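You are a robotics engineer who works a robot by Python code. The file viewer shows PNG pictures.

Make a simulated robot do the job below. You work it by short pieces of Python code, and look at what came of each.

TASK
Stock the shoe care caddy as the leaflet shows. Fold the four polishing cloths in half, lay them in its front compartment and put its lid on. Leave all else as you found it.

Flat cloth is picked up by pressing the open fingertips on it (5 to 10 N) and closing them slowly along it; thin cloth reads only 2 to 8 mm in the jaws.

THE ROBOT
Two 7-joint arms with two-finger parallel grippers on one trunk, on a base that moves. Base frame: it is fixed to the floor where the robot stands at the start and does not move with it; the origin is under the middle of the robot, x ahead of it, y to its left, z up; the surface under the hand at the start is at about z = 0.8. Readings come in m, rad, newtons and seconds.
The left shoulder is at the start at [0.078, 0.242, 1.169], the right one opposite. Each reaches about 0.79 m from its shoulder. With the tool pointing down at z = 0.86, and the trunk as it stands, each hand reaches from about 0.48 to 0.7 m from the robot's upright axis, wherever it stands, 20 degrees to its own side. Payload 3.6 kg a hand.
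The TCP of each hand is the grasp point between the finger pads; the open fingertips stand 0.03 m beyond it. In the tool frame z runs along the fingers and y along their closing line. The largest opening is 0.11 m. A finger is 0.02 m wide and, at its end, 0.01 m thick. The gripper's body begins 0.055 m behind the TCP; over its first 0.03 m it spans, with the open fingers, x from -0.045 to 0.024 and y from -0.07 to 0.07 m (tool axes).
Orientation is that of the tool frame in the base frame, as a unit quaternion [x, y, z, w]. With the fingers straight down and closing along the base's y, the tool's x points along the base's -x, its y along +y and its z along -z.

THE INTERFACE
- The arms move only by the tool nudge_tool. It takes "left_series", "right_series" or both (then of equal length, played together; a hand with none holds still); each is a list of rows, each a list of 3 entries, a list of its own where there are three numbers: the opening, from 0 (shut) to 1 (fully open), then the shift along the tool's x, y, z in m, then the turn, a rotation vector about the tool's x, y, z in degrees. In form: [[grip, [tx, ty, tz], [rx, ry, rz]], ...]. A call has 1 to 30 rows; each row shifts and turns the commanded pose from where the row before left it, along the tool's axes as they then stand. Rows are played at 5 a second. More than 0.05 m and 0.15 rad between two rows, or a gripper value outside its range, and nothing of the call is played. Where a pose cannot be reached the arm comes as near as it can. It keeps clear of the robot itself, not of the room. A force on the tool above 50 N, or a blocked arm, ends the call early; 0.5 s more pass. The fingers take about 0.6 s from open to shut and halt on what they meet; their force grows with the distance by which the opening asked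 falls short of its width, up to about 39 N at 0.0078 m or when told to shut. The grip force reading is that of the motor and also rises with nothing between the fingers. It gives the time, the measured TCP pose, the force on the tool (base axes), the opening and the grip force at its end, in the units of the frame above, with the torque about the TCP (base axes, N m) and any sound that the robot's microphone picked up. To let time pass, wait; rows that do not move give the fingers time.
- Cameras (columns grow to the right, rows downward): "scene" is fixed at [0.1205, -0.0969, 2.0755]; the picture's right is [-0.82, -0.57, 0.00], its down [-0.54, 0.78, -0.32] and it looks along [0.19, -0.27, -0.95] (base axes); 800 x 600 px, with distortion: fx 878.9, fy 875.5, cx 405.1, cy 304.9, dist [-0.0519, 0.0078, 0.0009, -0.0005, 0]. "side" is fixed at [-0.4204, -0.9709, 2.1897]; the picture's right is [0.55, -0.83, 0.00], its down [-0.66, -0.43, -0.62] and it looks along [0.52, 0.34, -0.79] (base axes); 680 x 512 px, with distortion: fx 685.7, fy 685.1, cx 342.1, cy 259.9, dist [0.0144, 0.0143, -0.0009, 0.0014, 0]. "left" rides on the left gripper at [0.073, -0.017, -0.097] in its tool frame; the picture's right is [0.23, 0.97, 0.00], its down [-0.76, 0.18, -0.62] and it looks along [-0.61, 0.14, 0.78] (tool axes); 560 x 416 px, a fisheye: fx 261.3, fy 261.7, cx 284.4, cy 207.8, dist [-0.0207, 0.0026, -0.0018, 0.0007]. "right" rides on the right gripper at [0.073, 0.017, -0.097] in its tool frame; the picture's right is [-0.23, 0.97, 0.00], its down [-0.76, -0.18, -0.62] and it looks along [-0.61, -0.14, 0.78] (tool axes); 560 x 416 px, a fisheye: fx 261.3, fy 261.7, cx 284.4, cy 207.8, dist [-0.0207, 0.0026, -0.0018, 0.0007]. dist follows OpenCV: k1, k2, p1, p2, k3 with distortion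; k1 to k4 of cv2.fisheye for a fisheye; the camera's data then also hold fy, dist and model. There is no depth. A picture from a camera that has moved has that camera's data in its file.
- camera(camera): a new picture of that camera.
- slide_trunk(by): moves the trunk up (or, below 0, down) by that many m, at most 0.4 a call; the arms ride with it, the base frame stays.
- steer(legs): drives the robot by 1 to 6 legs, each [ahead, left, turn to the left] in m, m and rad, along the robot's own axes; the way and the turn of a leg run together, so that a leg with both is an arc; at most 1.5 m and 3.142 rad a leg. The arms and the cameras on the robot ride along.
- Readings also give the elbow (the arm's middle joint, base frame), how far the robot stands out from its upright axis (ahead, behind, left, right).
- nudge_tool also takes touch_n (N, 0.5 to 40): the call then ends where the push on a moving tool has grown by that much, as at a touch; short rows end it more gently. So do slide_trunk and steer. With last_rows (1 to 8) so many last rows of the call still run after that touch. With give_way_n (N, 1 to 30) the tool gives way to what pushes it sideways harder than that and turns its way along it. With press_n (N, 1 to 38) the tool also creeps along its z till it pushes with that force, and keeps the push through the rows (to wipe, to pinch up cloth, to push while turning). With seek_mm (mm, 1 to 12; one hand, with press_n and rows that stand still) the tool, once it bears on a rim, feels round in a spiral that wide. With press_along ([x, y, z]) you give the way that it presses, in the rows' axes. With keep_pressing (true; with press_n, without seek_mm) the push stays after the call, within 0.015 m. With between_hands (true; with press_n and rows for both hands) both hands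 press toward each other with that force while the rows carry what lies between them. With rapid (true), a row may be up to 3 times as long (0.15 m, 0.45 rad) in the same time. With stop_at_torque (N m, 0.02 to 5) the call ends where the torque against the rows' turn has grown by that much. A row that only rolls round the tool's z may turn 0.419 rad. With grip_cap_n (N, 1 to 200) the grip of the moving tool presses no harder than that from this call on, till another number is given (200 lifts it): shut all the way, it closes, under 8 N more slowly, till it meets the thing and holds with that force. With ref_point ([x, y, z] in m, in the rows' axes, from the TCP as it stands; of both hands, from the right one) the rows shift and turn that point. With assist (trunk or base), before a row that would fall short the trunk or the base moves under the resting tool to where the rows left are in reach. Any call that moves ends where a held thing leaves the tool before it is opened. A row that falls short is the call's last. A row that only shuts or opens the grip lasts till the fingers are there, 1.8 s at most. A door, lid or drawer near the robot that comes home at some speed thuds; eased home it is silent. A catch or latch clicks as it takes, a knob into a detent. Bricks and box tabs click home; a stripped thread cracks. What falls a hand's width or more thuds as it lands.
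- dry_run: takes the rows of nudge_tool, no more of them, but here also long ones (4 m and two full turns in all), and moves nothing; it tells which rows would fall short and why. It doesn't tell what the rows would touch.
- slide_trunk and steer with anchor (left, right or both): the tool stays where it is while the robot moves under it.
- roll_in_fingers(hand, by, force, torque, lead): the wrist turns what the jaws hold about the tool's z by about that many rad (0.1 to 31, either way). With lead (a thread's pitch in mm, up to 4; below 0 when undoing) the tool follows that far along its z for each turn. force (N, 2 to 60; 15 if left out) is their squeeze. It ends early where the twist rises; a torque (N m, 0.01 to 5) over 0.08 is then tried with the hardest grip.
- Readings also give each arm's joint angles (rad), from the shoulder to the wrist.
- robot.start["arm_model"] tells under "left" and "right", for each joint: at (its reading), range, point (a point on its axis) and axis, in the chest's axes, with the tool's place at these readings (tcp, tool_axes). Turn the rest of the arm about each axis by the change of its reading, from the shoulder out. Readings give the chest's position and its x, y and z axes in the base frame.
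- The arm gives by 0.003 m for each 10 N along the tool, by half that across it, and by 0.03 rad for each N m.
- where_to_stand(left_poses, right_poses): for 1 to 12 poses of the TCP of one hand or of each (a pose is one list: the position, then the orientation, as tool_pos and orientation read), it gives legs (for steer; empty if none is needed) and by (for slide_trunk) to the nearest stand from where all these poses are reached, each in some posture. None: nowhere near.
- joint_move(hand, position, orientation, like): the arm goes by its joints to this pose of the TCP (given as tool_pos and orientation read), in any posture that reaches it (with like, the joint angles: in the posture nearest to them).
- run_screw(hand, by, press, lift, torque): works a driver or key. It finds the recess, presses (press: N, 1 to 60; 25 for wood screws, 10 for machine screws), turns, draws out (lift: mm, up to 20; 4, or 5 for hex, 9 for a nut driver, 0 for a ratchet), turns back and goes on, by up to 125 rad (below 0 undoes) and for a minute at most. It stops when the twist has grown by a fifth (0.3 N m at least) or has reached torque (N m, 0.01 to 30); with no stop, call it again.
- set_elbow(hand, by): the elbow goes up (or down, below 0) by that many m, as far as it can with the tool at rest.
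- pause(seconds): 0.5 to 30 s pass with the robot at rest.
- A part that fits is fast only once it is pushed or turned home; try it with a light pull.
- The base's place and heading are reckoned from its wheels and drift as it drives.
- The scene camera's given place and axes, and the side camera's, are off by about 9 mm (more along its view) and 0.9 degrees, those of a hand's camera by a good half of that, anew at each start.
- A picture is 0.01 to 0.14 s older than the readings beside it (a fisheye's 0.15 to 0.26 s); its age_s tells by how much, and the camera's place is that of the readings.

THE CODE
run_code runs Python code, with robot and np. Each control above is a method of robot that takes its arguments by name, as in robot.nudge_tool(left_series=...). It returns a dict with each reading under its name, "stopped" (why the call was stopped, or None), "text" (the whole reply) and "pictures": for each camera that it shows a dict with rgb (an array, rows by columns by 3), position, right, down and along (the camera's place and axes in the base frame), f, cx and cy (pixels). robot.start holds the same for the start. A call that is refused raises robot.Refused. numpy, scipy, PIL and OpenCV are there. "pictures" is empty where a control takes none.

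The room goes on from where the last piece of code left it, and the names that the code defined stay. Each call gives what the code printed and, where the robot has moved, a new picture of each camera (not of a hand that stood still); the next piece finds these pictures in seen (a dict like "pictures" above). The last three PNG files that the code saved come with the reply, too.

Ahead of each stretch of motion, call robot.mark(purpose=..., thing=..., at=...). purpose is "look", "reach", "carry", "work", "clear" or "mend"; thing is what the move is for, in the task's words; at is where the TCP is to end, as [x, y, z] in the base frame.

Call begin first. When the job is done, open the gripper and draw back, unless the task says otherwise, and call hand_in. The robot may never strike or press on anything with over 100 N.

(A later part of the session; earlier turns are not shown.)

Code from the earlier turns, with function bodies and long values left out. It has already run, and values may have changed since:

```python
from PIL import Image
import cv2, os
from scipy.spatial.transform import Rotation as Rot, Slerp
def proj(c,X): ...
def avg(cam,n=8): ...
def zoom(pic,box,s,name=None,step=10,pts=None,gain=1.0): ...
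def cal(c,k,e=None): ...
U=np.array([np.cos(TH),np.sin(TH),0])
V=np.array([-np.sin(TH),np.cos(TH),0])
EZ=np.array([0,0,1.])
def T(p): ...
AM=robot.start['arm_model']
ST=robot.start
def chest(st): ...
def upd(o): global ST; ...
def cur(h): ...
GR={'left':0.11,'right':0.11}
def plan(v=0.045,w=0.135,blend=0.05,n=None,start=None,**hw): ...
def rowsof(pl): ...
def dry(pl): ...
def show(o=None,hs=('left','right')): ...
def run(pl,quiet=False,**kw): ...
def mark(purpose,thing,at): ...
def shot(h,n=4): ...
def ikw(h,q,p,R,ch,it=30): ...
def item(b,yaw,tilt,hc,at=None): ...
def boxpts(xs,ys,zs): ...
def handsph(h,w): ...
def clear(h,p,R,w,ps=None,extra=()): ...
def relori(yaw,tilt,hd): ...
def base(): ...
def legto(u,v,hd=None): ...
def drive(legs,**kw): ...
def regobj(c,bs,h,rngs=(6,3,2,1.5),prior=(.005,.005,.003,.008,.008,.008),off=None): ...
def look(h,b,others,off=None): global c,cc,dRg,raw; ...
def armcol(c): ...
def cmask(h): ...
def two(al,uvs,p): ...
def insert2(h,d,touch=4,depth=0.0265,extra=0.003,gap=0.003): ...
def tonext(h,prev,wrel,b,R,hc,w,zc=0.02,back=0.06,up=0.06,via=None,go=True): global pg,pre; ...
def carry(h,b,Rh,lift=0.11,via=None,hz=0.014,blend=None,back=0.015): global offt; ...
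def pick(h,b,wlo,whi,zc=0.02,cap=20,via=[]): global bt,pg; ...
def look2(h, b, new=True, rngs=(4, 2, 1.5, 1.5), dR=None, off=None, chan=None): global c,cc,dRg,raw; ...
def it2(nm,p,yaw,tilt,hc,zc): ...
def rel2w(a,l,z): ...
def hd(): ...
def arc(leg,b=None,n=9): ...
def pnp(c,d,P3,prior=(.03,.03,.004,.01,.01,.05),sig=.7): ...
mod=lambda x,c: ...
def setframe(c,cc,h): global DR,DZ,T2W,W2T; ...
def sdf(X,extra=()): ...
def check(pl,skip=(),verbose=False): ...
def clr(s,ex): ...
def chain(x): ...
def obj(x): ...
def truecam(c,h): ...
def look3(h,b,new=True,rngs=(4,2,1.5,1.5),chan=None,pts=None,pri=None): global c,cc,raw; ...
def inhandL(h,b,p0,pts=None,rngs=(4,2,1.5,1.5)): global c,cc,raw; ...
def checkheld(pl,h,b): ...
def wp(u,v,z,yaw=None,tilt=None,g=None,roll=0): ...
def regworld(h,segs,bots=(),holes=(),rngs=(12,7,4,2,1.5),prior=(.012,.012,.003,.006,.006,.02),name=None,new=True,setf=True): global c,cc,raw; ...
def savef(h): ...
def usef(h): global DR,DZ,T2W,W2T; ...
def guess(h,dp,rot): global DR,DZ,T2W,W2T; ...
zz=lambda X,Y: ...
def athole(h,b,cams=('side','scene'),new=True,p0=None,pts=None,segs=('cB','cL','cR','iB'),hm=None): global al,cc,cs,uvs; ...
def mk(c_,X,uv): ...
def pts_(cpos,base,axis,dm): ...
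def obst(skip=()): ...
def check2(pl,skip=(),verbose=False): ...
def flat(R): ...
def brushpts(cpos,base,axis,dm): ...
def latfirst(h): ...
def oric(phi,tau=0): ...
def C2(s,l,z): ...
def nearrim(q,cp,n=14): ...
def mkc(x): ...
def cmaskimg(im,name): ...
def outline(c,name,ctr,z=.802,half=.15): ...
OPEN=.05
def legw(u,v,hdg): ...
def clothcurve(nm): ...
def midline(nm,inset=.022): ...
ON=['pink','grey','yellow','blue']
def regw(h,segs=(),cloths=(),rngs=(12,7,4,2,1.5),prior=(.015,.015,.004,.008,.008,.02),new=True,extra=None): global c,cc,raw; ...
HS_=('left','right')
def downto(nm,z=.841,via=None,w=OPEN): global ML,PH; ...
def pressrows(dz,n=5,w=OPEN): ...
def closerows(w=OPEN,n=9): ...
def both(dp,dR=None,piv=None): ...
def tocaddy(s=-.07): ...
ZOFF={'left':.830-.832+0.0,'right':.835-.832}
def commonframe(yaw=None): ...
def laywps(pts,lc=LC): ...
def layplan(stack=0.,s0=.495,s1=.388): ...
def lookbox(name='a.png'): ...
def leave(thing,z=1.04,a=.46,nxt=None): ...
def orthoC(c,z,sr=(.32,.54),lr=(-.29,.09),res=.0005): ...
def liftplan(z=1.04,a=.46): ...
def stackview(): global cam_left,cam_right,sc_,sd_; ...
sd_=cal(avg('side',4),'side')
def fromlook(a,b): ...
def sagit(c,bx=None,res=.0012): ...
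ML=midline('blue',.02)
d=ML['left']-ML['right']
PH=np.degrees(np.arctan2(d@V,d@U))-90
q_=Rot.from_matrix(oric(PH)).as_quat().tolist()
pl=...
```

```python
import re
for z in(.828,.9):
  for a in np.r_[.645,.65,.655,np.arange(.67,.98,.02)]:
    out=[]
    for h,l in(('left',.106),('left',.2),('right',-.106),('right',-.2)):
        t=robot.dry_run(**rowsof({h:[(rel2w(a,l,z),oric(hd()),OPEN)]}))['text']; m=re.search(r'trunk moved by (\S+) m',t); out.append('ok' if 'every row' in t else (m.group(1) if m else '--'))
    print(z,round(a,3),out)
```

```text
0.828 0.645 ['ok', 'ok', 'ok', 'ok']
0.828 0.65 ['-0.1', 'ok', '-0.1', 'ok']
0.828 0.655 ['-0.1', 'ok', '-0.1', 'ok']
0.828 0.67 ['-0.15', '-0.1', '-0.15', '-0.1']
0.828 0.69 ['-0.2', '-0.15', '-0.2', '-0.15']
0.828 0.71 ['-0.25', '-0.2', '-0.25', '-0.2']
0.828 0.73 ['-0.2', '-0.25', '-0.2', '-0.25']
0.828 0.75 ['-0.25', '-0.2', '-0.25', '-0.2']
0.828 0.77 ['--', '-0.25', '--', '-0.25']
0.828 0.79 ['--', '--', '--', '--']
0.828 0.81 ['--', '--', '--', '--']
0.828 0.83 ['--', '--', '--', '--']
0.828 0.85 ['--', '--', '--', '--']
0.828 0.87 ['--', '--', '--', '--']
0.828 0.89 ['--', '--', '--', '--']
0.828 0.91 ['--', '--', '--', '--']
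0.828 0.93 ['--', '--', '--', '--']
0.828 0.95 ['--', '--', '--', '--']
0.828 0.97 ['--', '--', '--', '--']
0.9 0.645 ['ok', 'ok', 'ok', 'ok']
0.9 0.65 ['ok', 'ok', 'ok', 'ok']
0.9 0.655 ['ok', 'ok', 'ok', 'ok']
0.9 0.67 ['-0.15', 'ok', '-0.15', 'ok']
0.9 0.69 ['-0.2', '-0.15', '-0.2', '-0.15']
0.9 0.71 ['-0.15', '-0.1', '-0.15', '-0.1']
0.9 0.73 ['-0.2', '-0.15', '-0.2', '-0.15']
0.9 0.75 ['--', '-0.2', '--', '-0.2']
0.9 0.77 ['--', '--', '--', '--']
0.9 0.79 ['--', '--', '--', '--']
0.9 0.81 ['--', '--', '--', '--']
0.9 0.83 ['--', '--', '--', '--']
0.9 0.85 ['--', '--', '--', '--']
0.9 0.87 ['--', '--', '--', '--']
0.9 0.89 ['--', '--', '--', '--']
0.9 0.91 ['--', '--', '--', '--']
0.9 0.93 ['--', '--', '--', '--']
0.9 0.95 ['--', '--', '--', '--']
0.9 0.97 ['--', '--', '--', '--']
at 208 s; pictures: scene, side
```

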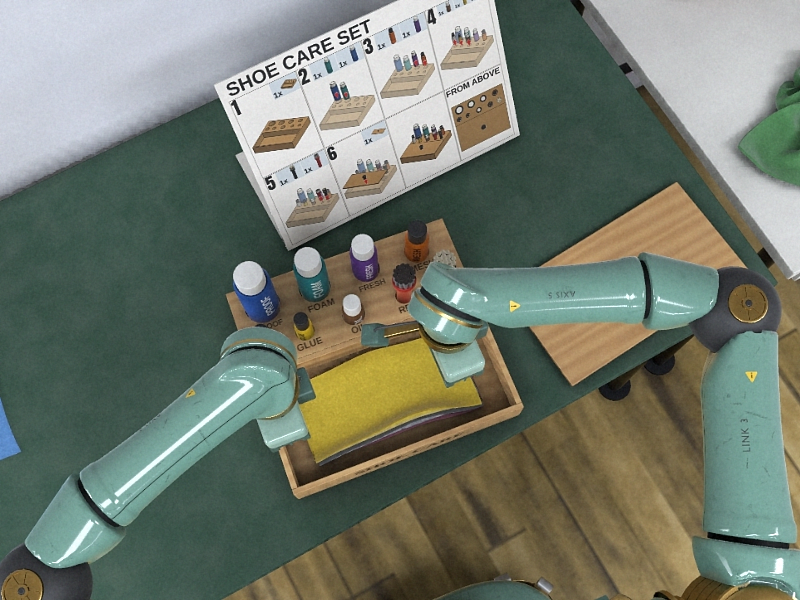

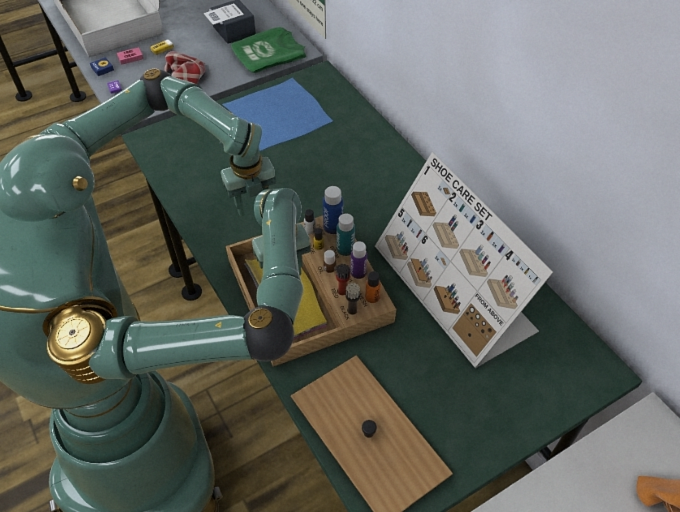

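```python
legs=[]
for h in HS_: usef(h); legs.append(legw(.04,.462,PH))
leg=[float(x) for x in np.mean(legs,0)]; print(leg,arc(leg)[::2].round(3))
mark('reach','blue polishing cloth',ML['right']+EZ*.04); drive([leg])
ims=[]
for h in HS_: usef(h); ims.append(regw(h,['tabF','tabB','cL','iL'],ON))
Image.fromarray(np.vstack(ims)).save('b.png'); lookbox()
```

```text
[0.08250204292327618, 0.5332207930962175, 0.1403328206556122] [[-0.084 -0.06  -8.613]
 [-0.046  0.069 -6.603]
 [-0.012  0.2   -4.593]
 [ 0.017  0.332 -2.583]
 [ 0.041  0.465 -0.573]]
t 211.1 stopped: None
  left T [0.5172 0.5527 1.0206] F [-0.1, 0.0, -0.1] Tq [0.0, -0.01, 0.0] w 0.0504 gf 0.1 elb [0.401 0.819 1.187] q [1.766, 0.515, -1.503, 1.768, 2.293, -2.019, 0.358]
  right T [0.5173 0.3444 1.0202] F [-0.2, -0.2, 0.3] Tq [0.02, -0.03, 0.0] w 0.0504 gf 0.0 elb [0.397 0.081 1.218] q [1.892, 0.504, -1.663, 1.761, -2.023, 1.855, -0.915]
 base [0.0361 0.4515 0.    ] 0.04 [0.2758, 0.3667, 1.1767] [0.54, 0.29, 0.43, 0.43]
 reg left step [-0.0053  0.0042  0.0032] med 0.14 101 | true TCP [0.5136 0.5649 1.0268] true-told [-0.0036  0.0122  0.0062] DR [-0.28 -0.24  0.93] base [0.0343 0.4559]
 reg right step [0.0022 0.0003 0.0051] med 0.14 74 | true TCP [0.517  0.3518 1.0214] true-told [-0.0003  0.0074  0.0012] DR [-0.67  0.93  1.18] base [0.0337 0.4491]
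at 211 s; pictures: scene, right, left, side, b.png, a.png
```

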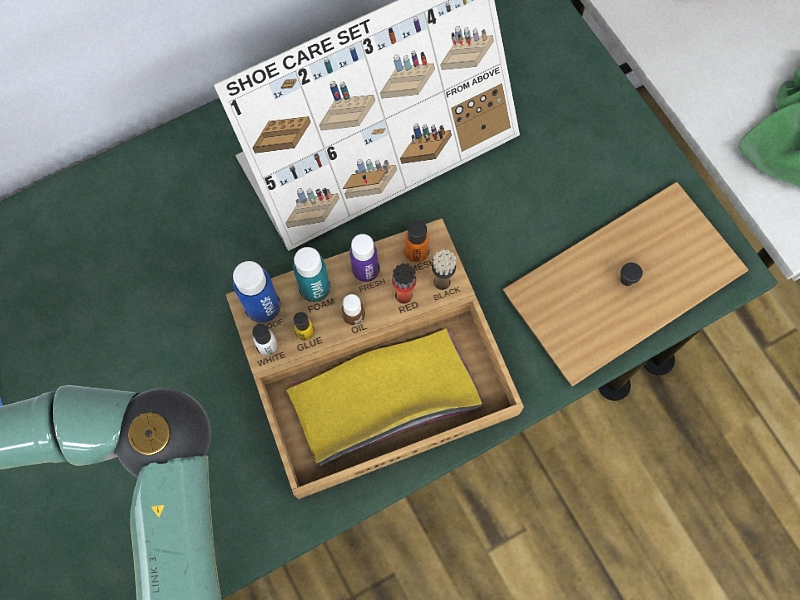

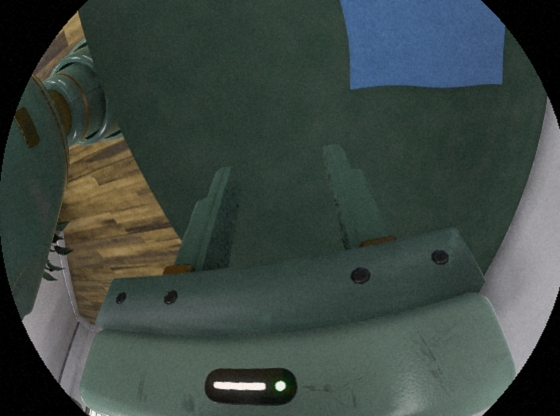

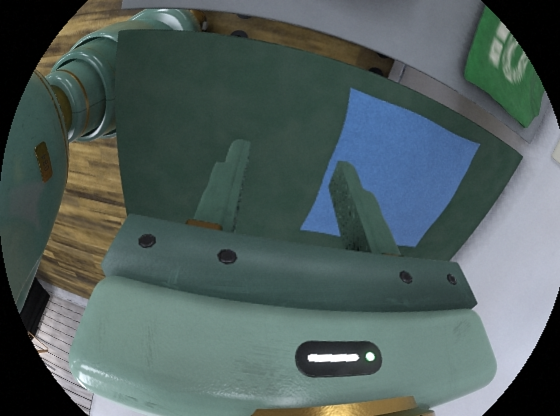

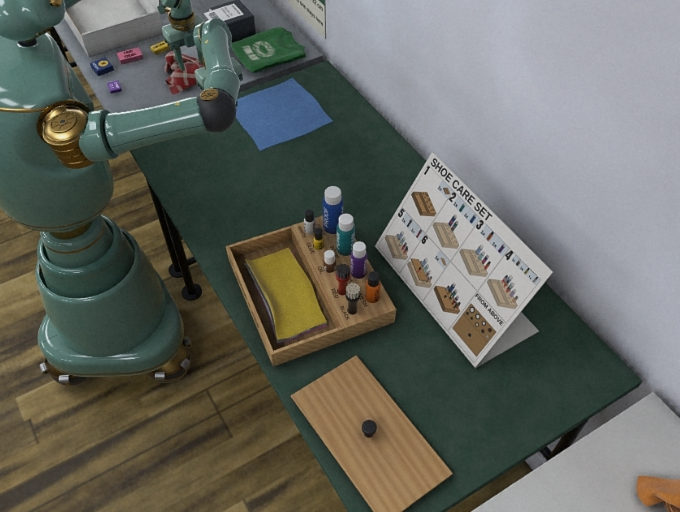

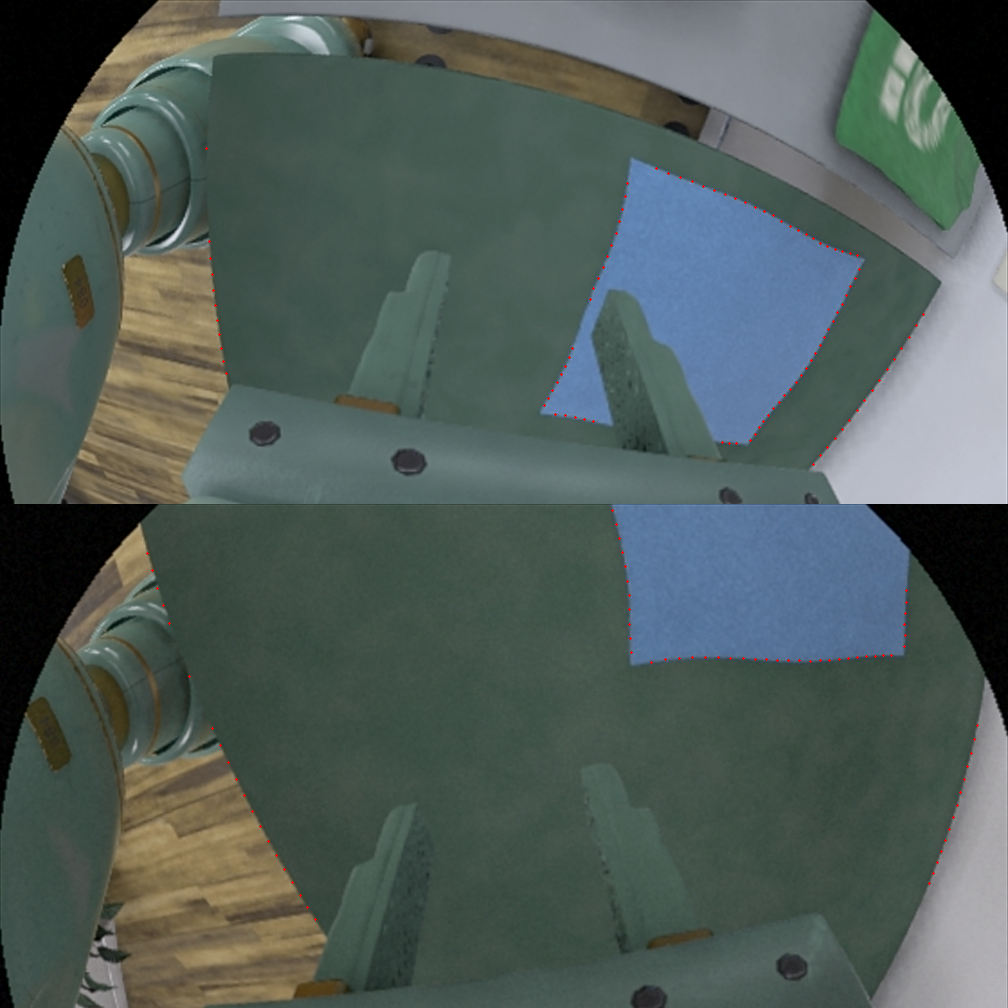

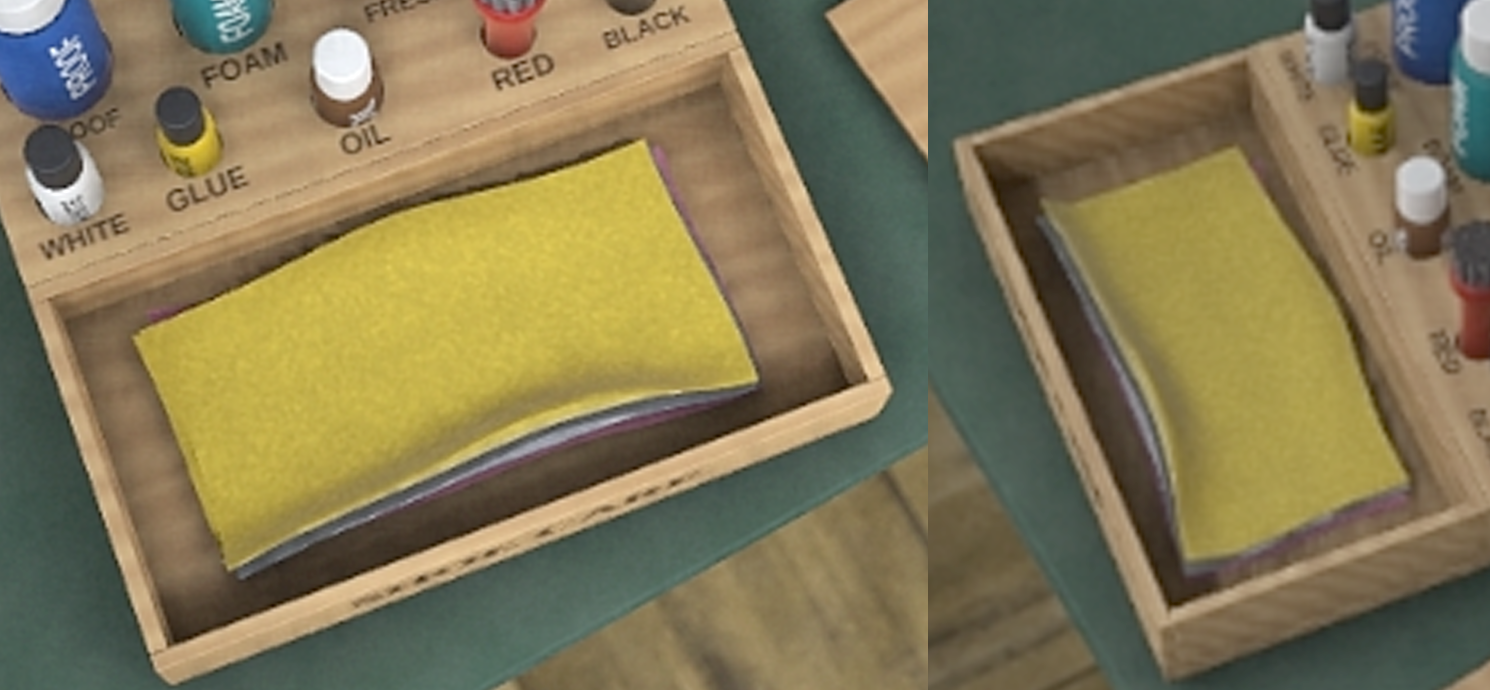

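```python
mark('reach','blue polishing cloth',ML['right']+EZ*.04)
o=upd(robot.slide_trunk(by=-.135)); show(o); print(o['chest position'],o['chest axes'],o['trunk travel left (down, up)'])
ims=[]
for h in HS_: usef(h); ims.append(regw(h,['tabF','tabB'],ON))
Image.fromarray(np.vstack(ims)).save('b.png')
Image.fromarray(sagit(cal(avg('side',3),'side'))).save('a.png')
pl=downto('blue',via=lambda h,p:[(W2T(p+EZ*.045-U*.04),DR.T@oric(PH),OPEN)]); print(check2(pl)); dry(pl)
for h in HS_:
    usef(h); q,e,mg,ps=ikw(h,ST[h+'_joint angles'],W2T(ML[h]+EZ*.025),DR.T@oric(PH),chest(ST),60); print(h,q.round(2),e,mg,np.linalg.norm(ps[5]-ps[1]),T(ps[3]))
```

```text
t 213.3 stopped: None
  left T [0.5172 0.5537 0.8867] F [-0.2, -0.1, -0.3] Tq [0.01, -0.03, 0.0] w 0.0504 gf 0.1 elb [0.442 0.835 1.089] q [2.086, 0.571, -1.669, 1.988, 2.306, -1.819, 0.405]
  right T [0.5171 0.3453 0.8862] F [-0.9, -0.4, -0.2] Tq [0.05, -0.12, 0.0] w 0.0504 gf 0.0 elb [0.441 0.066 1.092] q [2.096, 0.557, -1.682, 1.981, -1.976, 1.815, -0.737]
[0.3244, 0.3446, 1.0413] [[0.8617, -0.4042, -0.3068], [0.4247, 0.9053, 0.0], [0.2777, -0.1303, 0.9518]] [-0.155, 0.608]
 reg left step [-0.0003 -0.0034 -0.0012] med 0.14 54 | true TCP [0.5134 0.5626 0.8917] true-told [-0.0038  0.0089  0.005 ] DR [-0.27 -0.36  0.85] base [0.0338 0.4534]
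 reg right step [-0.001  -0.0016  0.0001] med 0.13 40 | true TCP [0.5162 0.3511 0.8874] true-told [-0.0009  0.0058  0.0012] DR [-0.72  0.72  1.24] base [0.033 0.447]
 check left 7 rows; near {'table': 0.008} ik err 0.0000 margin 0.55
 check right 7 rows; near {'table': 0.008} ik err 0.0000 margin 0.54
0.008
every row is in reach
left [ 1.78  0.14 -1.41  0.79  2.04 -1.96 -0.29] 4.033761603701598e-09 0.5416865351149132 0.5763097484992323 [0.4797 0.7054 1.0072]
right [ 1.92  0.14 -1.78  0.81 -1.92  1.73 -1.44] 3.793316585873046e-09 0.5431526808909104 0.5741931603384752 [0.4793 0.191  1.0424]
at 213 s; pictures: scene, right, left, side, b.png, a.png
```

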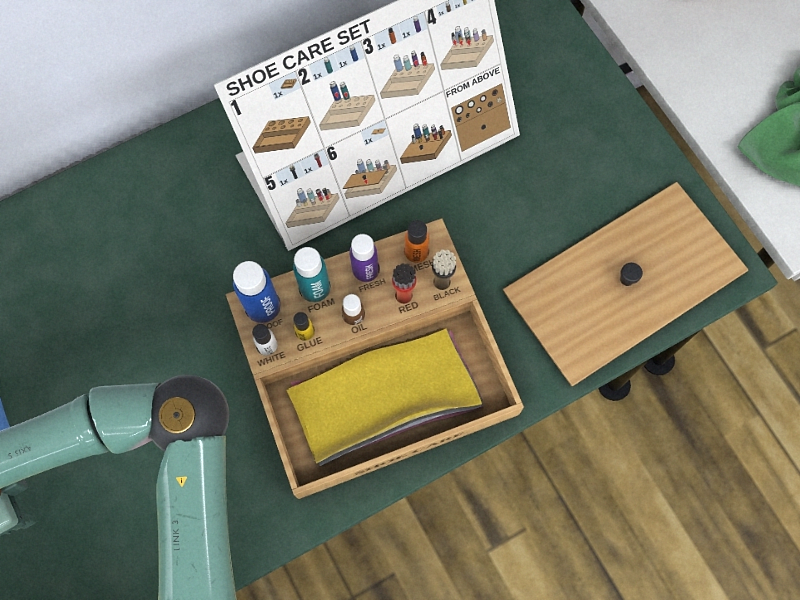

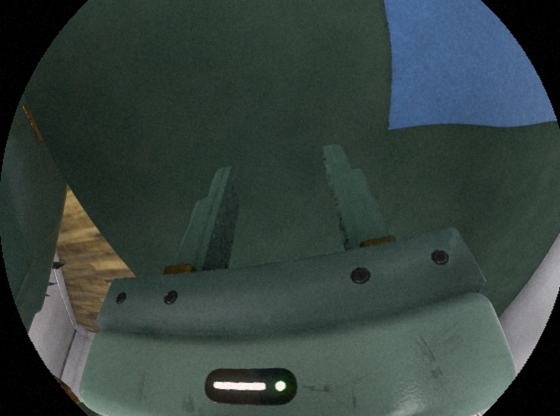

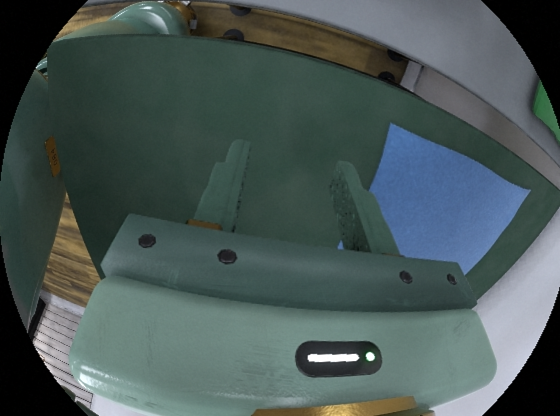

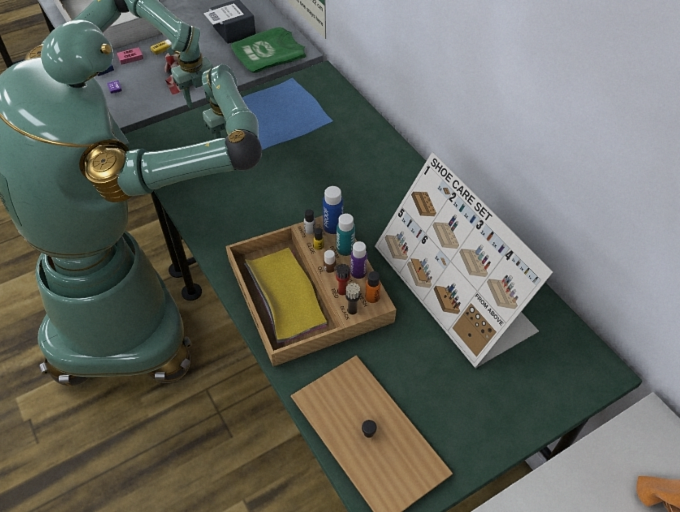

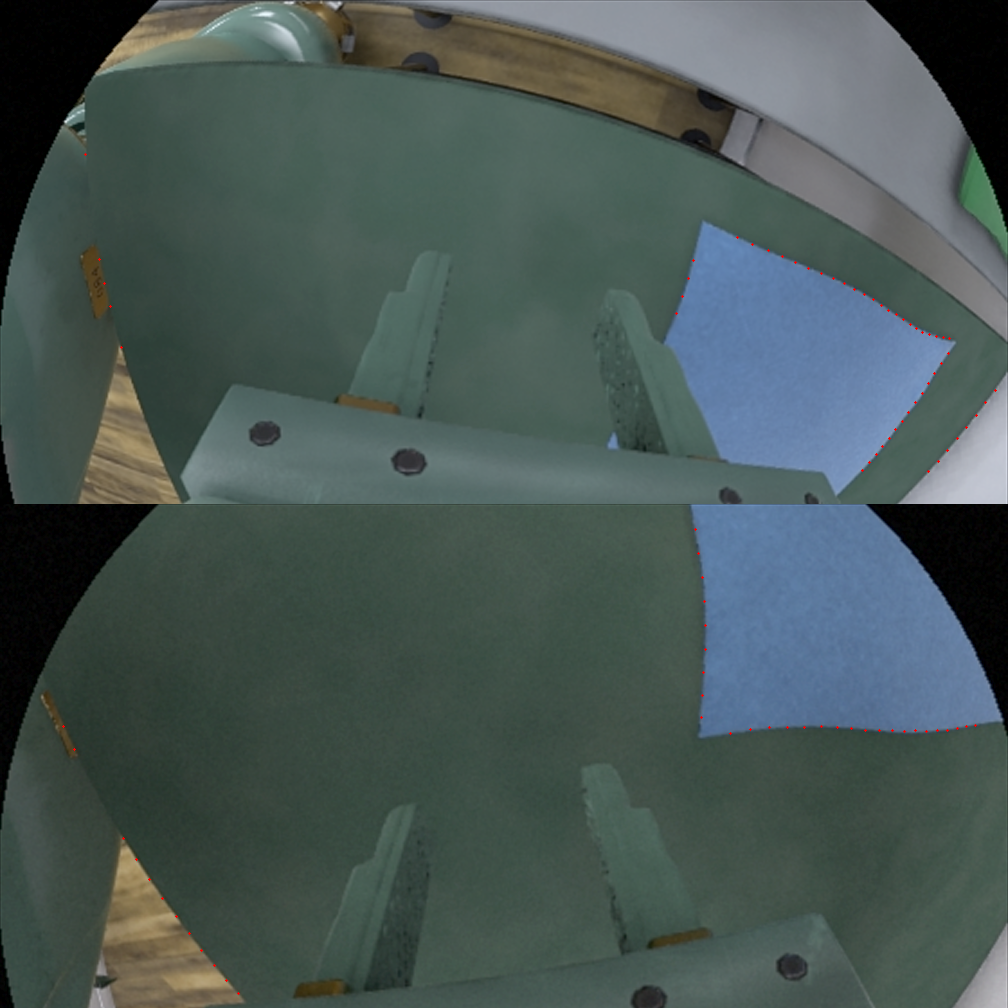

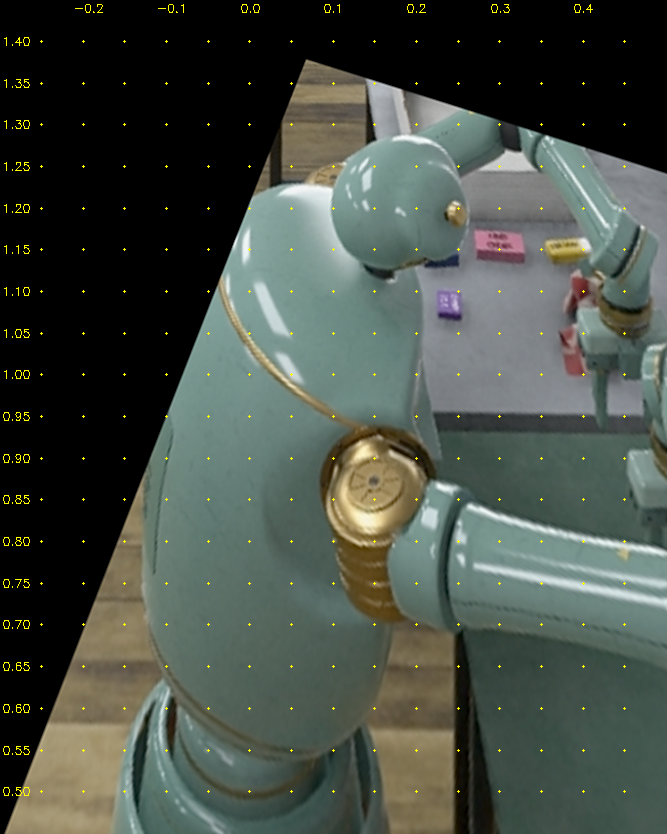

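```python
mark('reach','blue polishing cloth',pl['right'][-1][0]); run(pl)
ims=[]
for h in HS_: usef(h); ims.append(regw(h,['tabB'],ON)); print(h,'off',T(T2W(cur(h)[0])-ML[h]))
Image.fromarray(np.vstack(ims)).save('a.png')
```

```text
t 215.2 stopped: None
  | left joints allow a turn about the tool's z of: [2.793, -3.665]
  | right joints allow a turn about the tool's z of: [4.538, -1.571]
  left T [0.726  0.5565 0.8345] F [-0.3, -0.1, 0.0] Tq [0.01, -0.03, 0.0] w 0.0504 gf 0.0 elb [0.481 0.709 1.03 ] q [1.864, 0.154, -1.571, 0.812, 2.171, -1.901, -0.302]
  right T [0.7256 0.3461 0.8391] F [-0.4, -0.6, 0.3] Tq [0.09, -0.06, 0.0] w 0.0504 gf 0.1 elb [0.479 0.19  1.053] q [1.962, 0.145, -1.796, 0.826, -1.895, 1.749, -1.445]
  err left [-0.0001  0.     -0.0015] [ 0.11 -0.12  0.2 ]
  err right [ 0.0002  0.0004 -0.0007] [0.23 0.1  0.18]
 reg left step [-0.0012  0.0028  0.0021] med 0.2 41 | true TCP [0.7197 0.5709 0.8415] true-told [-0.0063  0.0145  0.007 ] DR [-0.17  0.23  0.71] base [0.0312 0.4576]
left off [-0.0025  0.0025  0.0415]
 reg right step [-0.0005 -0.0028 -0.0009] med 0.2 40 | true TCP [0.7237 0.3539 0.8393] true-told [-0.0019  0.0078  0.0002] DR [-0.57  0.8   1.04] base [0.0324 0.4469]
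right off [-0.0008 -0.0021  0.0393]
at 215 s; pictures: scene, right, left, side, a.png
```

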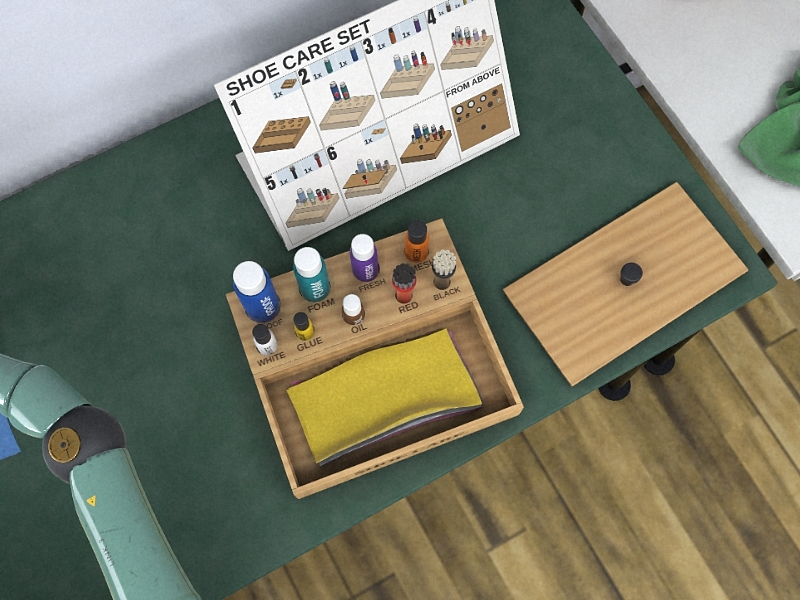

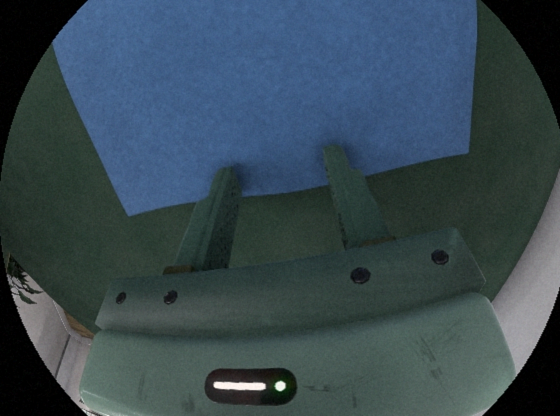

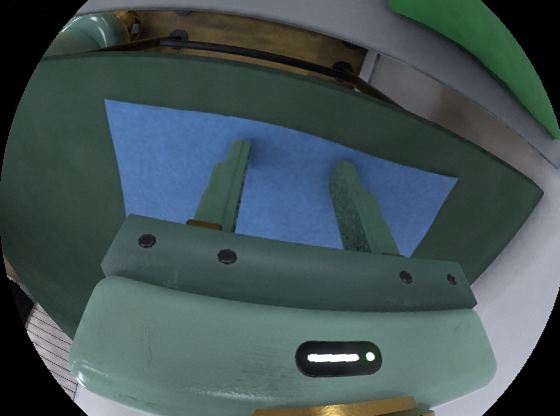

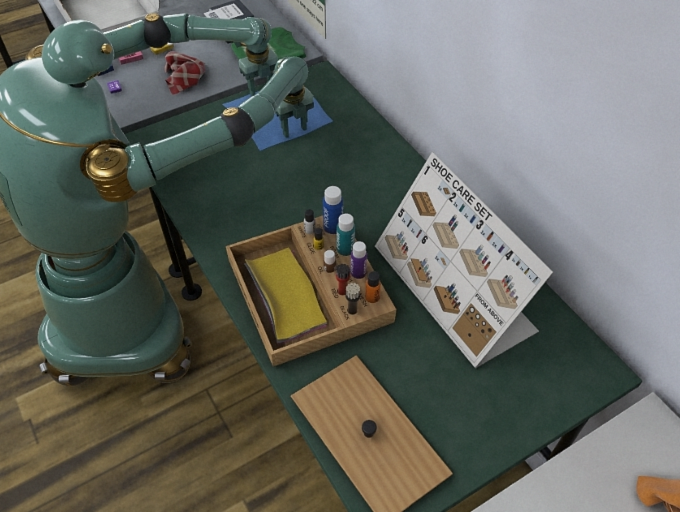

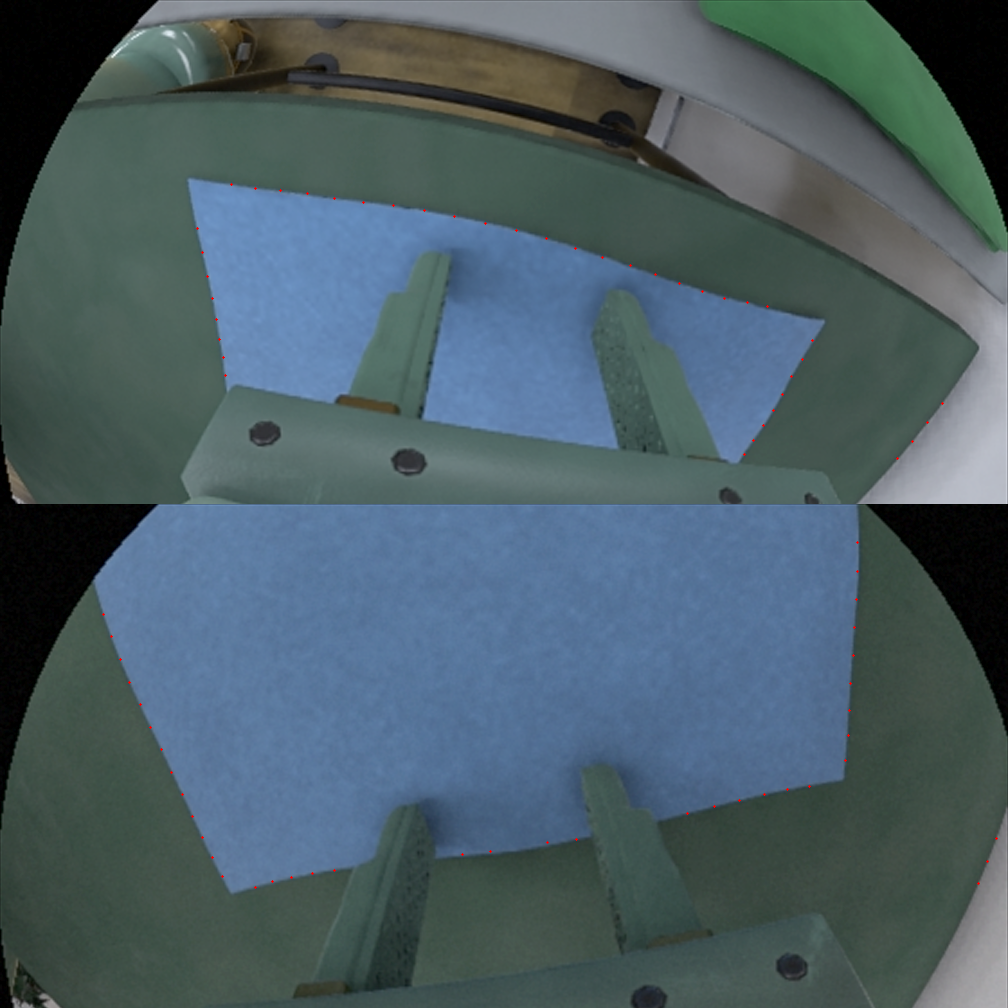

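```python
mark('work','blue polishing cloth',ML['right']+EZ*.033)
o=upd(robot.nudge_tool(**pressrows(.005),press_n=7)); show(o)
if min(o[h+'_ft_force'][2] for h in HS_)>4 and not o['stopped']:
    o=upd(robot.nudge_tool(left_series=closerows(),right_series=closerows(),press_n=7,grip_cap_n=200)); GR['left']=GR['right']=0.; show(o)
for h in HS_: usef(h); print(h,'off',T(T2W(cur(h)[0])-ML[h]))
sp=np.linalg.norm((cur('left')[0]-cur('right')[0])[:2]); hw={}
for h,sg in(('left',1),('right',-1)):
    tp,tR=cur(h); hw[h]=[(tp+EZ*.14,tR,None),(rel2w(.47,sg*sp/2,.972+ZOFF[h]),oric(hd()),None)]
pl=plan(v=.028,blend=.05,**hw); print(check2(pl)); dry(pl)
```

```text
t 216.7 stopped: None
  | left joints allow a turn about the tool's z of: [2.793, -3.665]
  | right joints allow a turn about the tool's z of: [4.538, -1.571]
  left T [0.7273 0.5548 0.8295] F [-2.5, 3.8, 5.6] Tq [0.1, 0.0, 0.03] w 0.0502 gf 0.0 elb [0.481 0.703 1.026] q [1.854, 0.134, -1.567, 0.778, 2.155, -1.894, -0.319]
  right T [0.7258 0.3466 0.8346] F [-0.3, -3.9, 5.9] Tq [-0.01, 0.09, 0.06] w 0.0504 gf 0.1 elb [0.479 0.193 1.05 ] q [1.951, 0.134, -1.799, 0.808, -1.897, 1.742, -1.449]
t 220.5 stopped: stopped in row 8 (left hand): the held thing left the tool; the commanded pose is now the measured one
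  | left joints allow a turn about the tool's z of: [2.793, -3.665]
  | right joints allow a turn about the tool's z of: [4.538, -1.571]
  | stopped in row 8 (left hand): the held thing left the tool; the commanded pose is now the measured one
  left T [0.7283 0.5537 0.8296] F [-0.4, 0.4, 1.7] Tq [0.03, 0.02, 0.0] w 0.005 gf 0.0 elb [0.481 0.704 1.026] q [1.854, 0.136, -1.562, 0.784, 2.15, -1.894, -0.323]
  right T [0.7256 0.3479 0.8348] F [-1.1, -0.5, 1.7] Tq [0.06, -0.02, -0.01] w 0.0053 gf 0.7 elb [0.479 0.193 1.051] q [1.955, 0.133, -1.799, 0.81, -1.895, 1.745, -1.44]
left off [-0.0002 -0.0003  0.0366]
right off [-0.0008 -0.0003  0.035 ]
 check left 15 rows; near {'table': 0.014} ik err 0.0000 margin 0.28
 check right 15 rows; near {'table': 0.012} ik err 0.0000 margin 0.50
0.012
every row is in reach
at 220 s; pictures: scene, right, left, side
```

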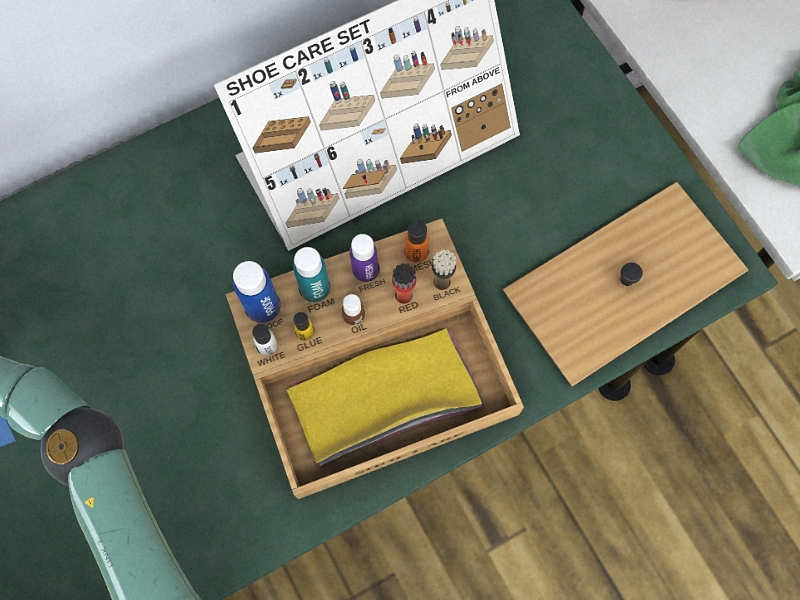

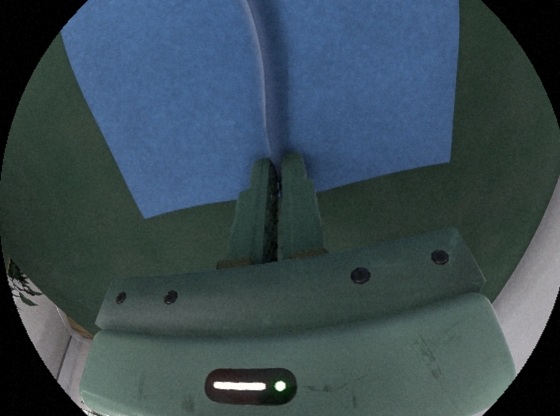

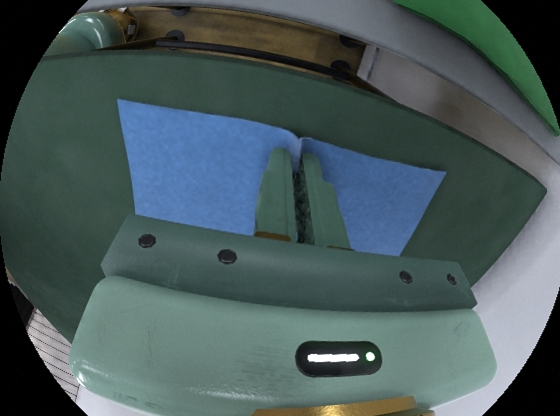

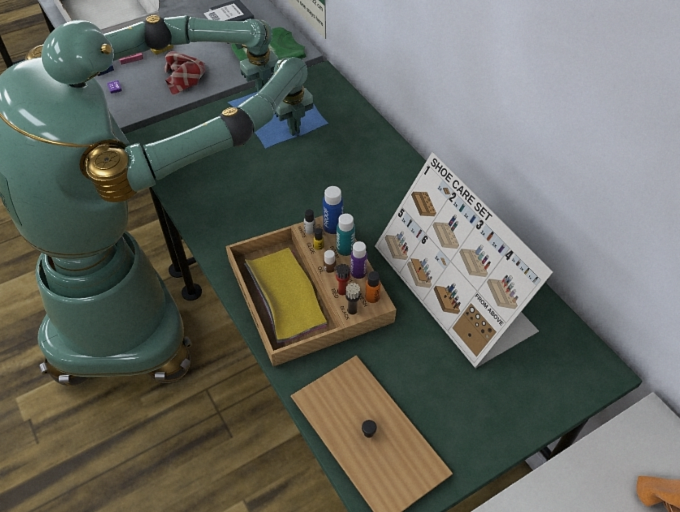

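```python
z0=[[0,[0,0,0],[0,0,0]]]*2
o=upd(robot.nudge_tool(left_series=z0,right_series=z0,press_n=6,grip_cap_n=200)); GR['left']=GR['right']=0.; show(o)
a=zoom(shot('left',3),(225,110,375,250),4.5,None,0,None,1.4); b=zoom(shot('right',3),(200,110,360,250),4.5,None,0,None,1.6)
Image.fromarray(np.hstack([a,b])).save('a.png')
```

```text
t 221.4 stopped: None
  | left joints allow a turn about the tool's z of: [2.793, -3.665]
  | right joints allow a turn about the tool's z of: [4.538, -1.571]
  left T [0.7285 0.5537 0.8294] F [-0.8, -0.2, 7.1] Tq [0.0, 0.01, 0.0] w 0.0023 gf 39.1 elb [0.482 0.702 1.026] q [1.85, 0.131, -1.56, 0.771, 2.147, -1.89, -0.33]
  right T [0.7259 0.3478 0.8345] F [-0.5, -0.3, 7.2] Tq [0.07, -0.02, 0.0] w 0.0023 gf 38.9 elb [0.48  0.195 1.05 ] q [1.95, 0.129, -1.801, 0.798, -1.895, 1.744, -1.445]
at 221 s; pictures: scene, side, a.png
```

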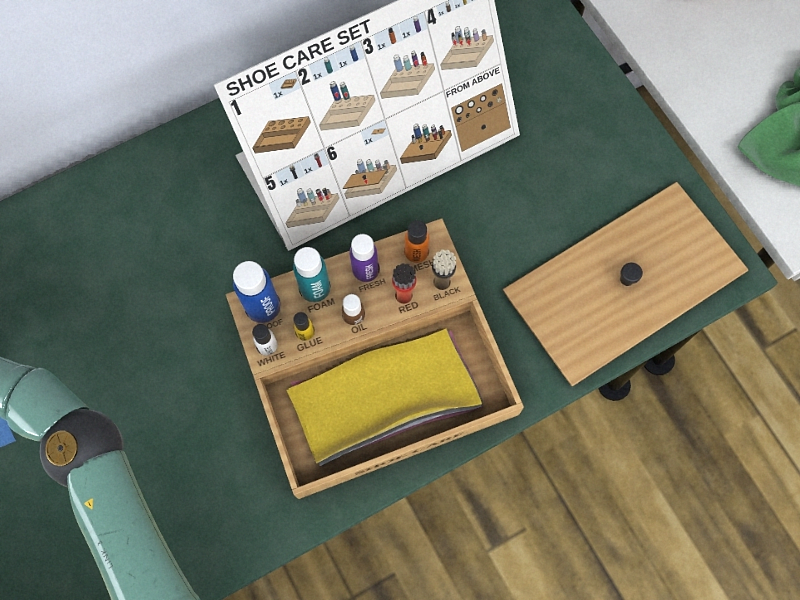

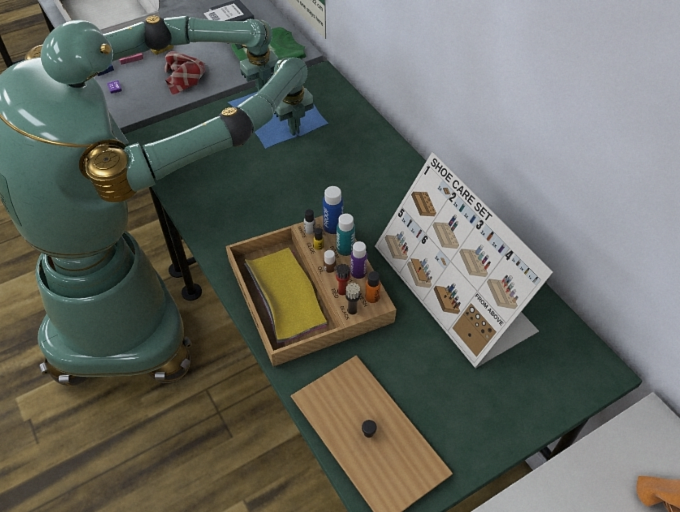

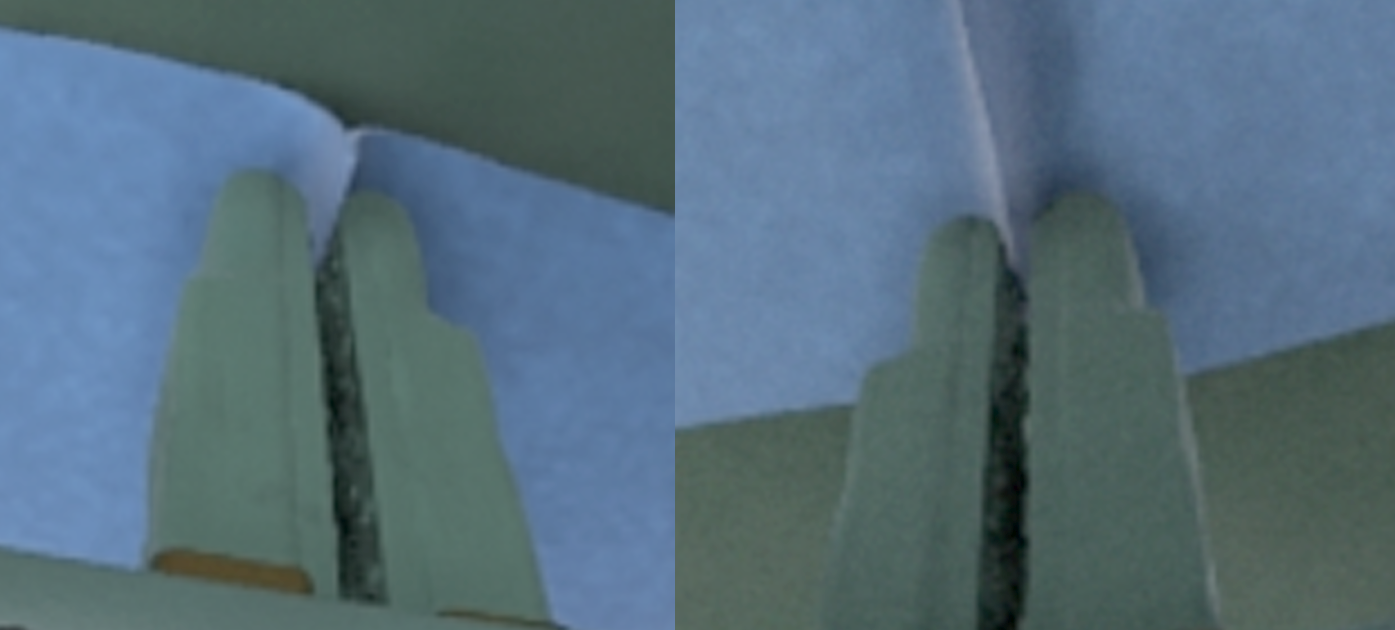

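```python
sp=np.linalg.norm((cur('left')[0]-cur('right')[0])[:2]); hw={}
for h,sg in(('left',1),('right',-1)):
    tp,tR=cur(h); hw[h]=[(tp+EZ*.14,tR,None),(rel2w(.47,sg*sp/2,.968+ZOFF[h]),oric(hd()),None)]
pl=plan(v=.028,blend=.04,**hw); c_=check2(pl); r_=robot.dry_run(**rowsof(pl))['text']; print(r_)
if 'every row' in r_:
    mark('work','blue polishing cloth',pl['right'][-1][0]); run(pl); ON.remove('blue')
```

```text
check left 15 rows; near {'table': 0.014} ik err 0.0000 margin 0.30
 check right 15 rows; near {'table': 0.012} ik err 0.0000 margin 0.49
every row is in reach
t 225.0 stopped: None
  | left joints allow a turn about the tool's z of: [4.014, -3.316]
  | right joints allow a turn about the tool's z of: [4.363, -2.094]
  left T [0.5072 0.5552 0.9631] F [0.1, 0.1, 0.0] Tq [-0.02, 0.02, -0.01] w 0.0023 gf 38.6 elb [0.429 0.834 1.133] q [2.244, 0.569, -1.6, 1.96, 2.559, -1.962, 0.468]
  right T [0.5071 0.3483 0.9685] F [0.0, -0.5, 0.0] Tq [0.07, 0.01, -0.01] w 0.0023 gf 39.3 elb [0.427 0.07  1.143] q [2.281, 0.545, -1.627, 1.941, -1.826, 1.934, -0.815]
  err left [ 0.0011  0.0004 -0.0029] [-0.06  0.1   0.02]
  err right [ 0.0009 -0.0006 -0.0025] [ 0.16 -0.03  0.17]
at 225 s; pictures: scene, right, left, side
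```

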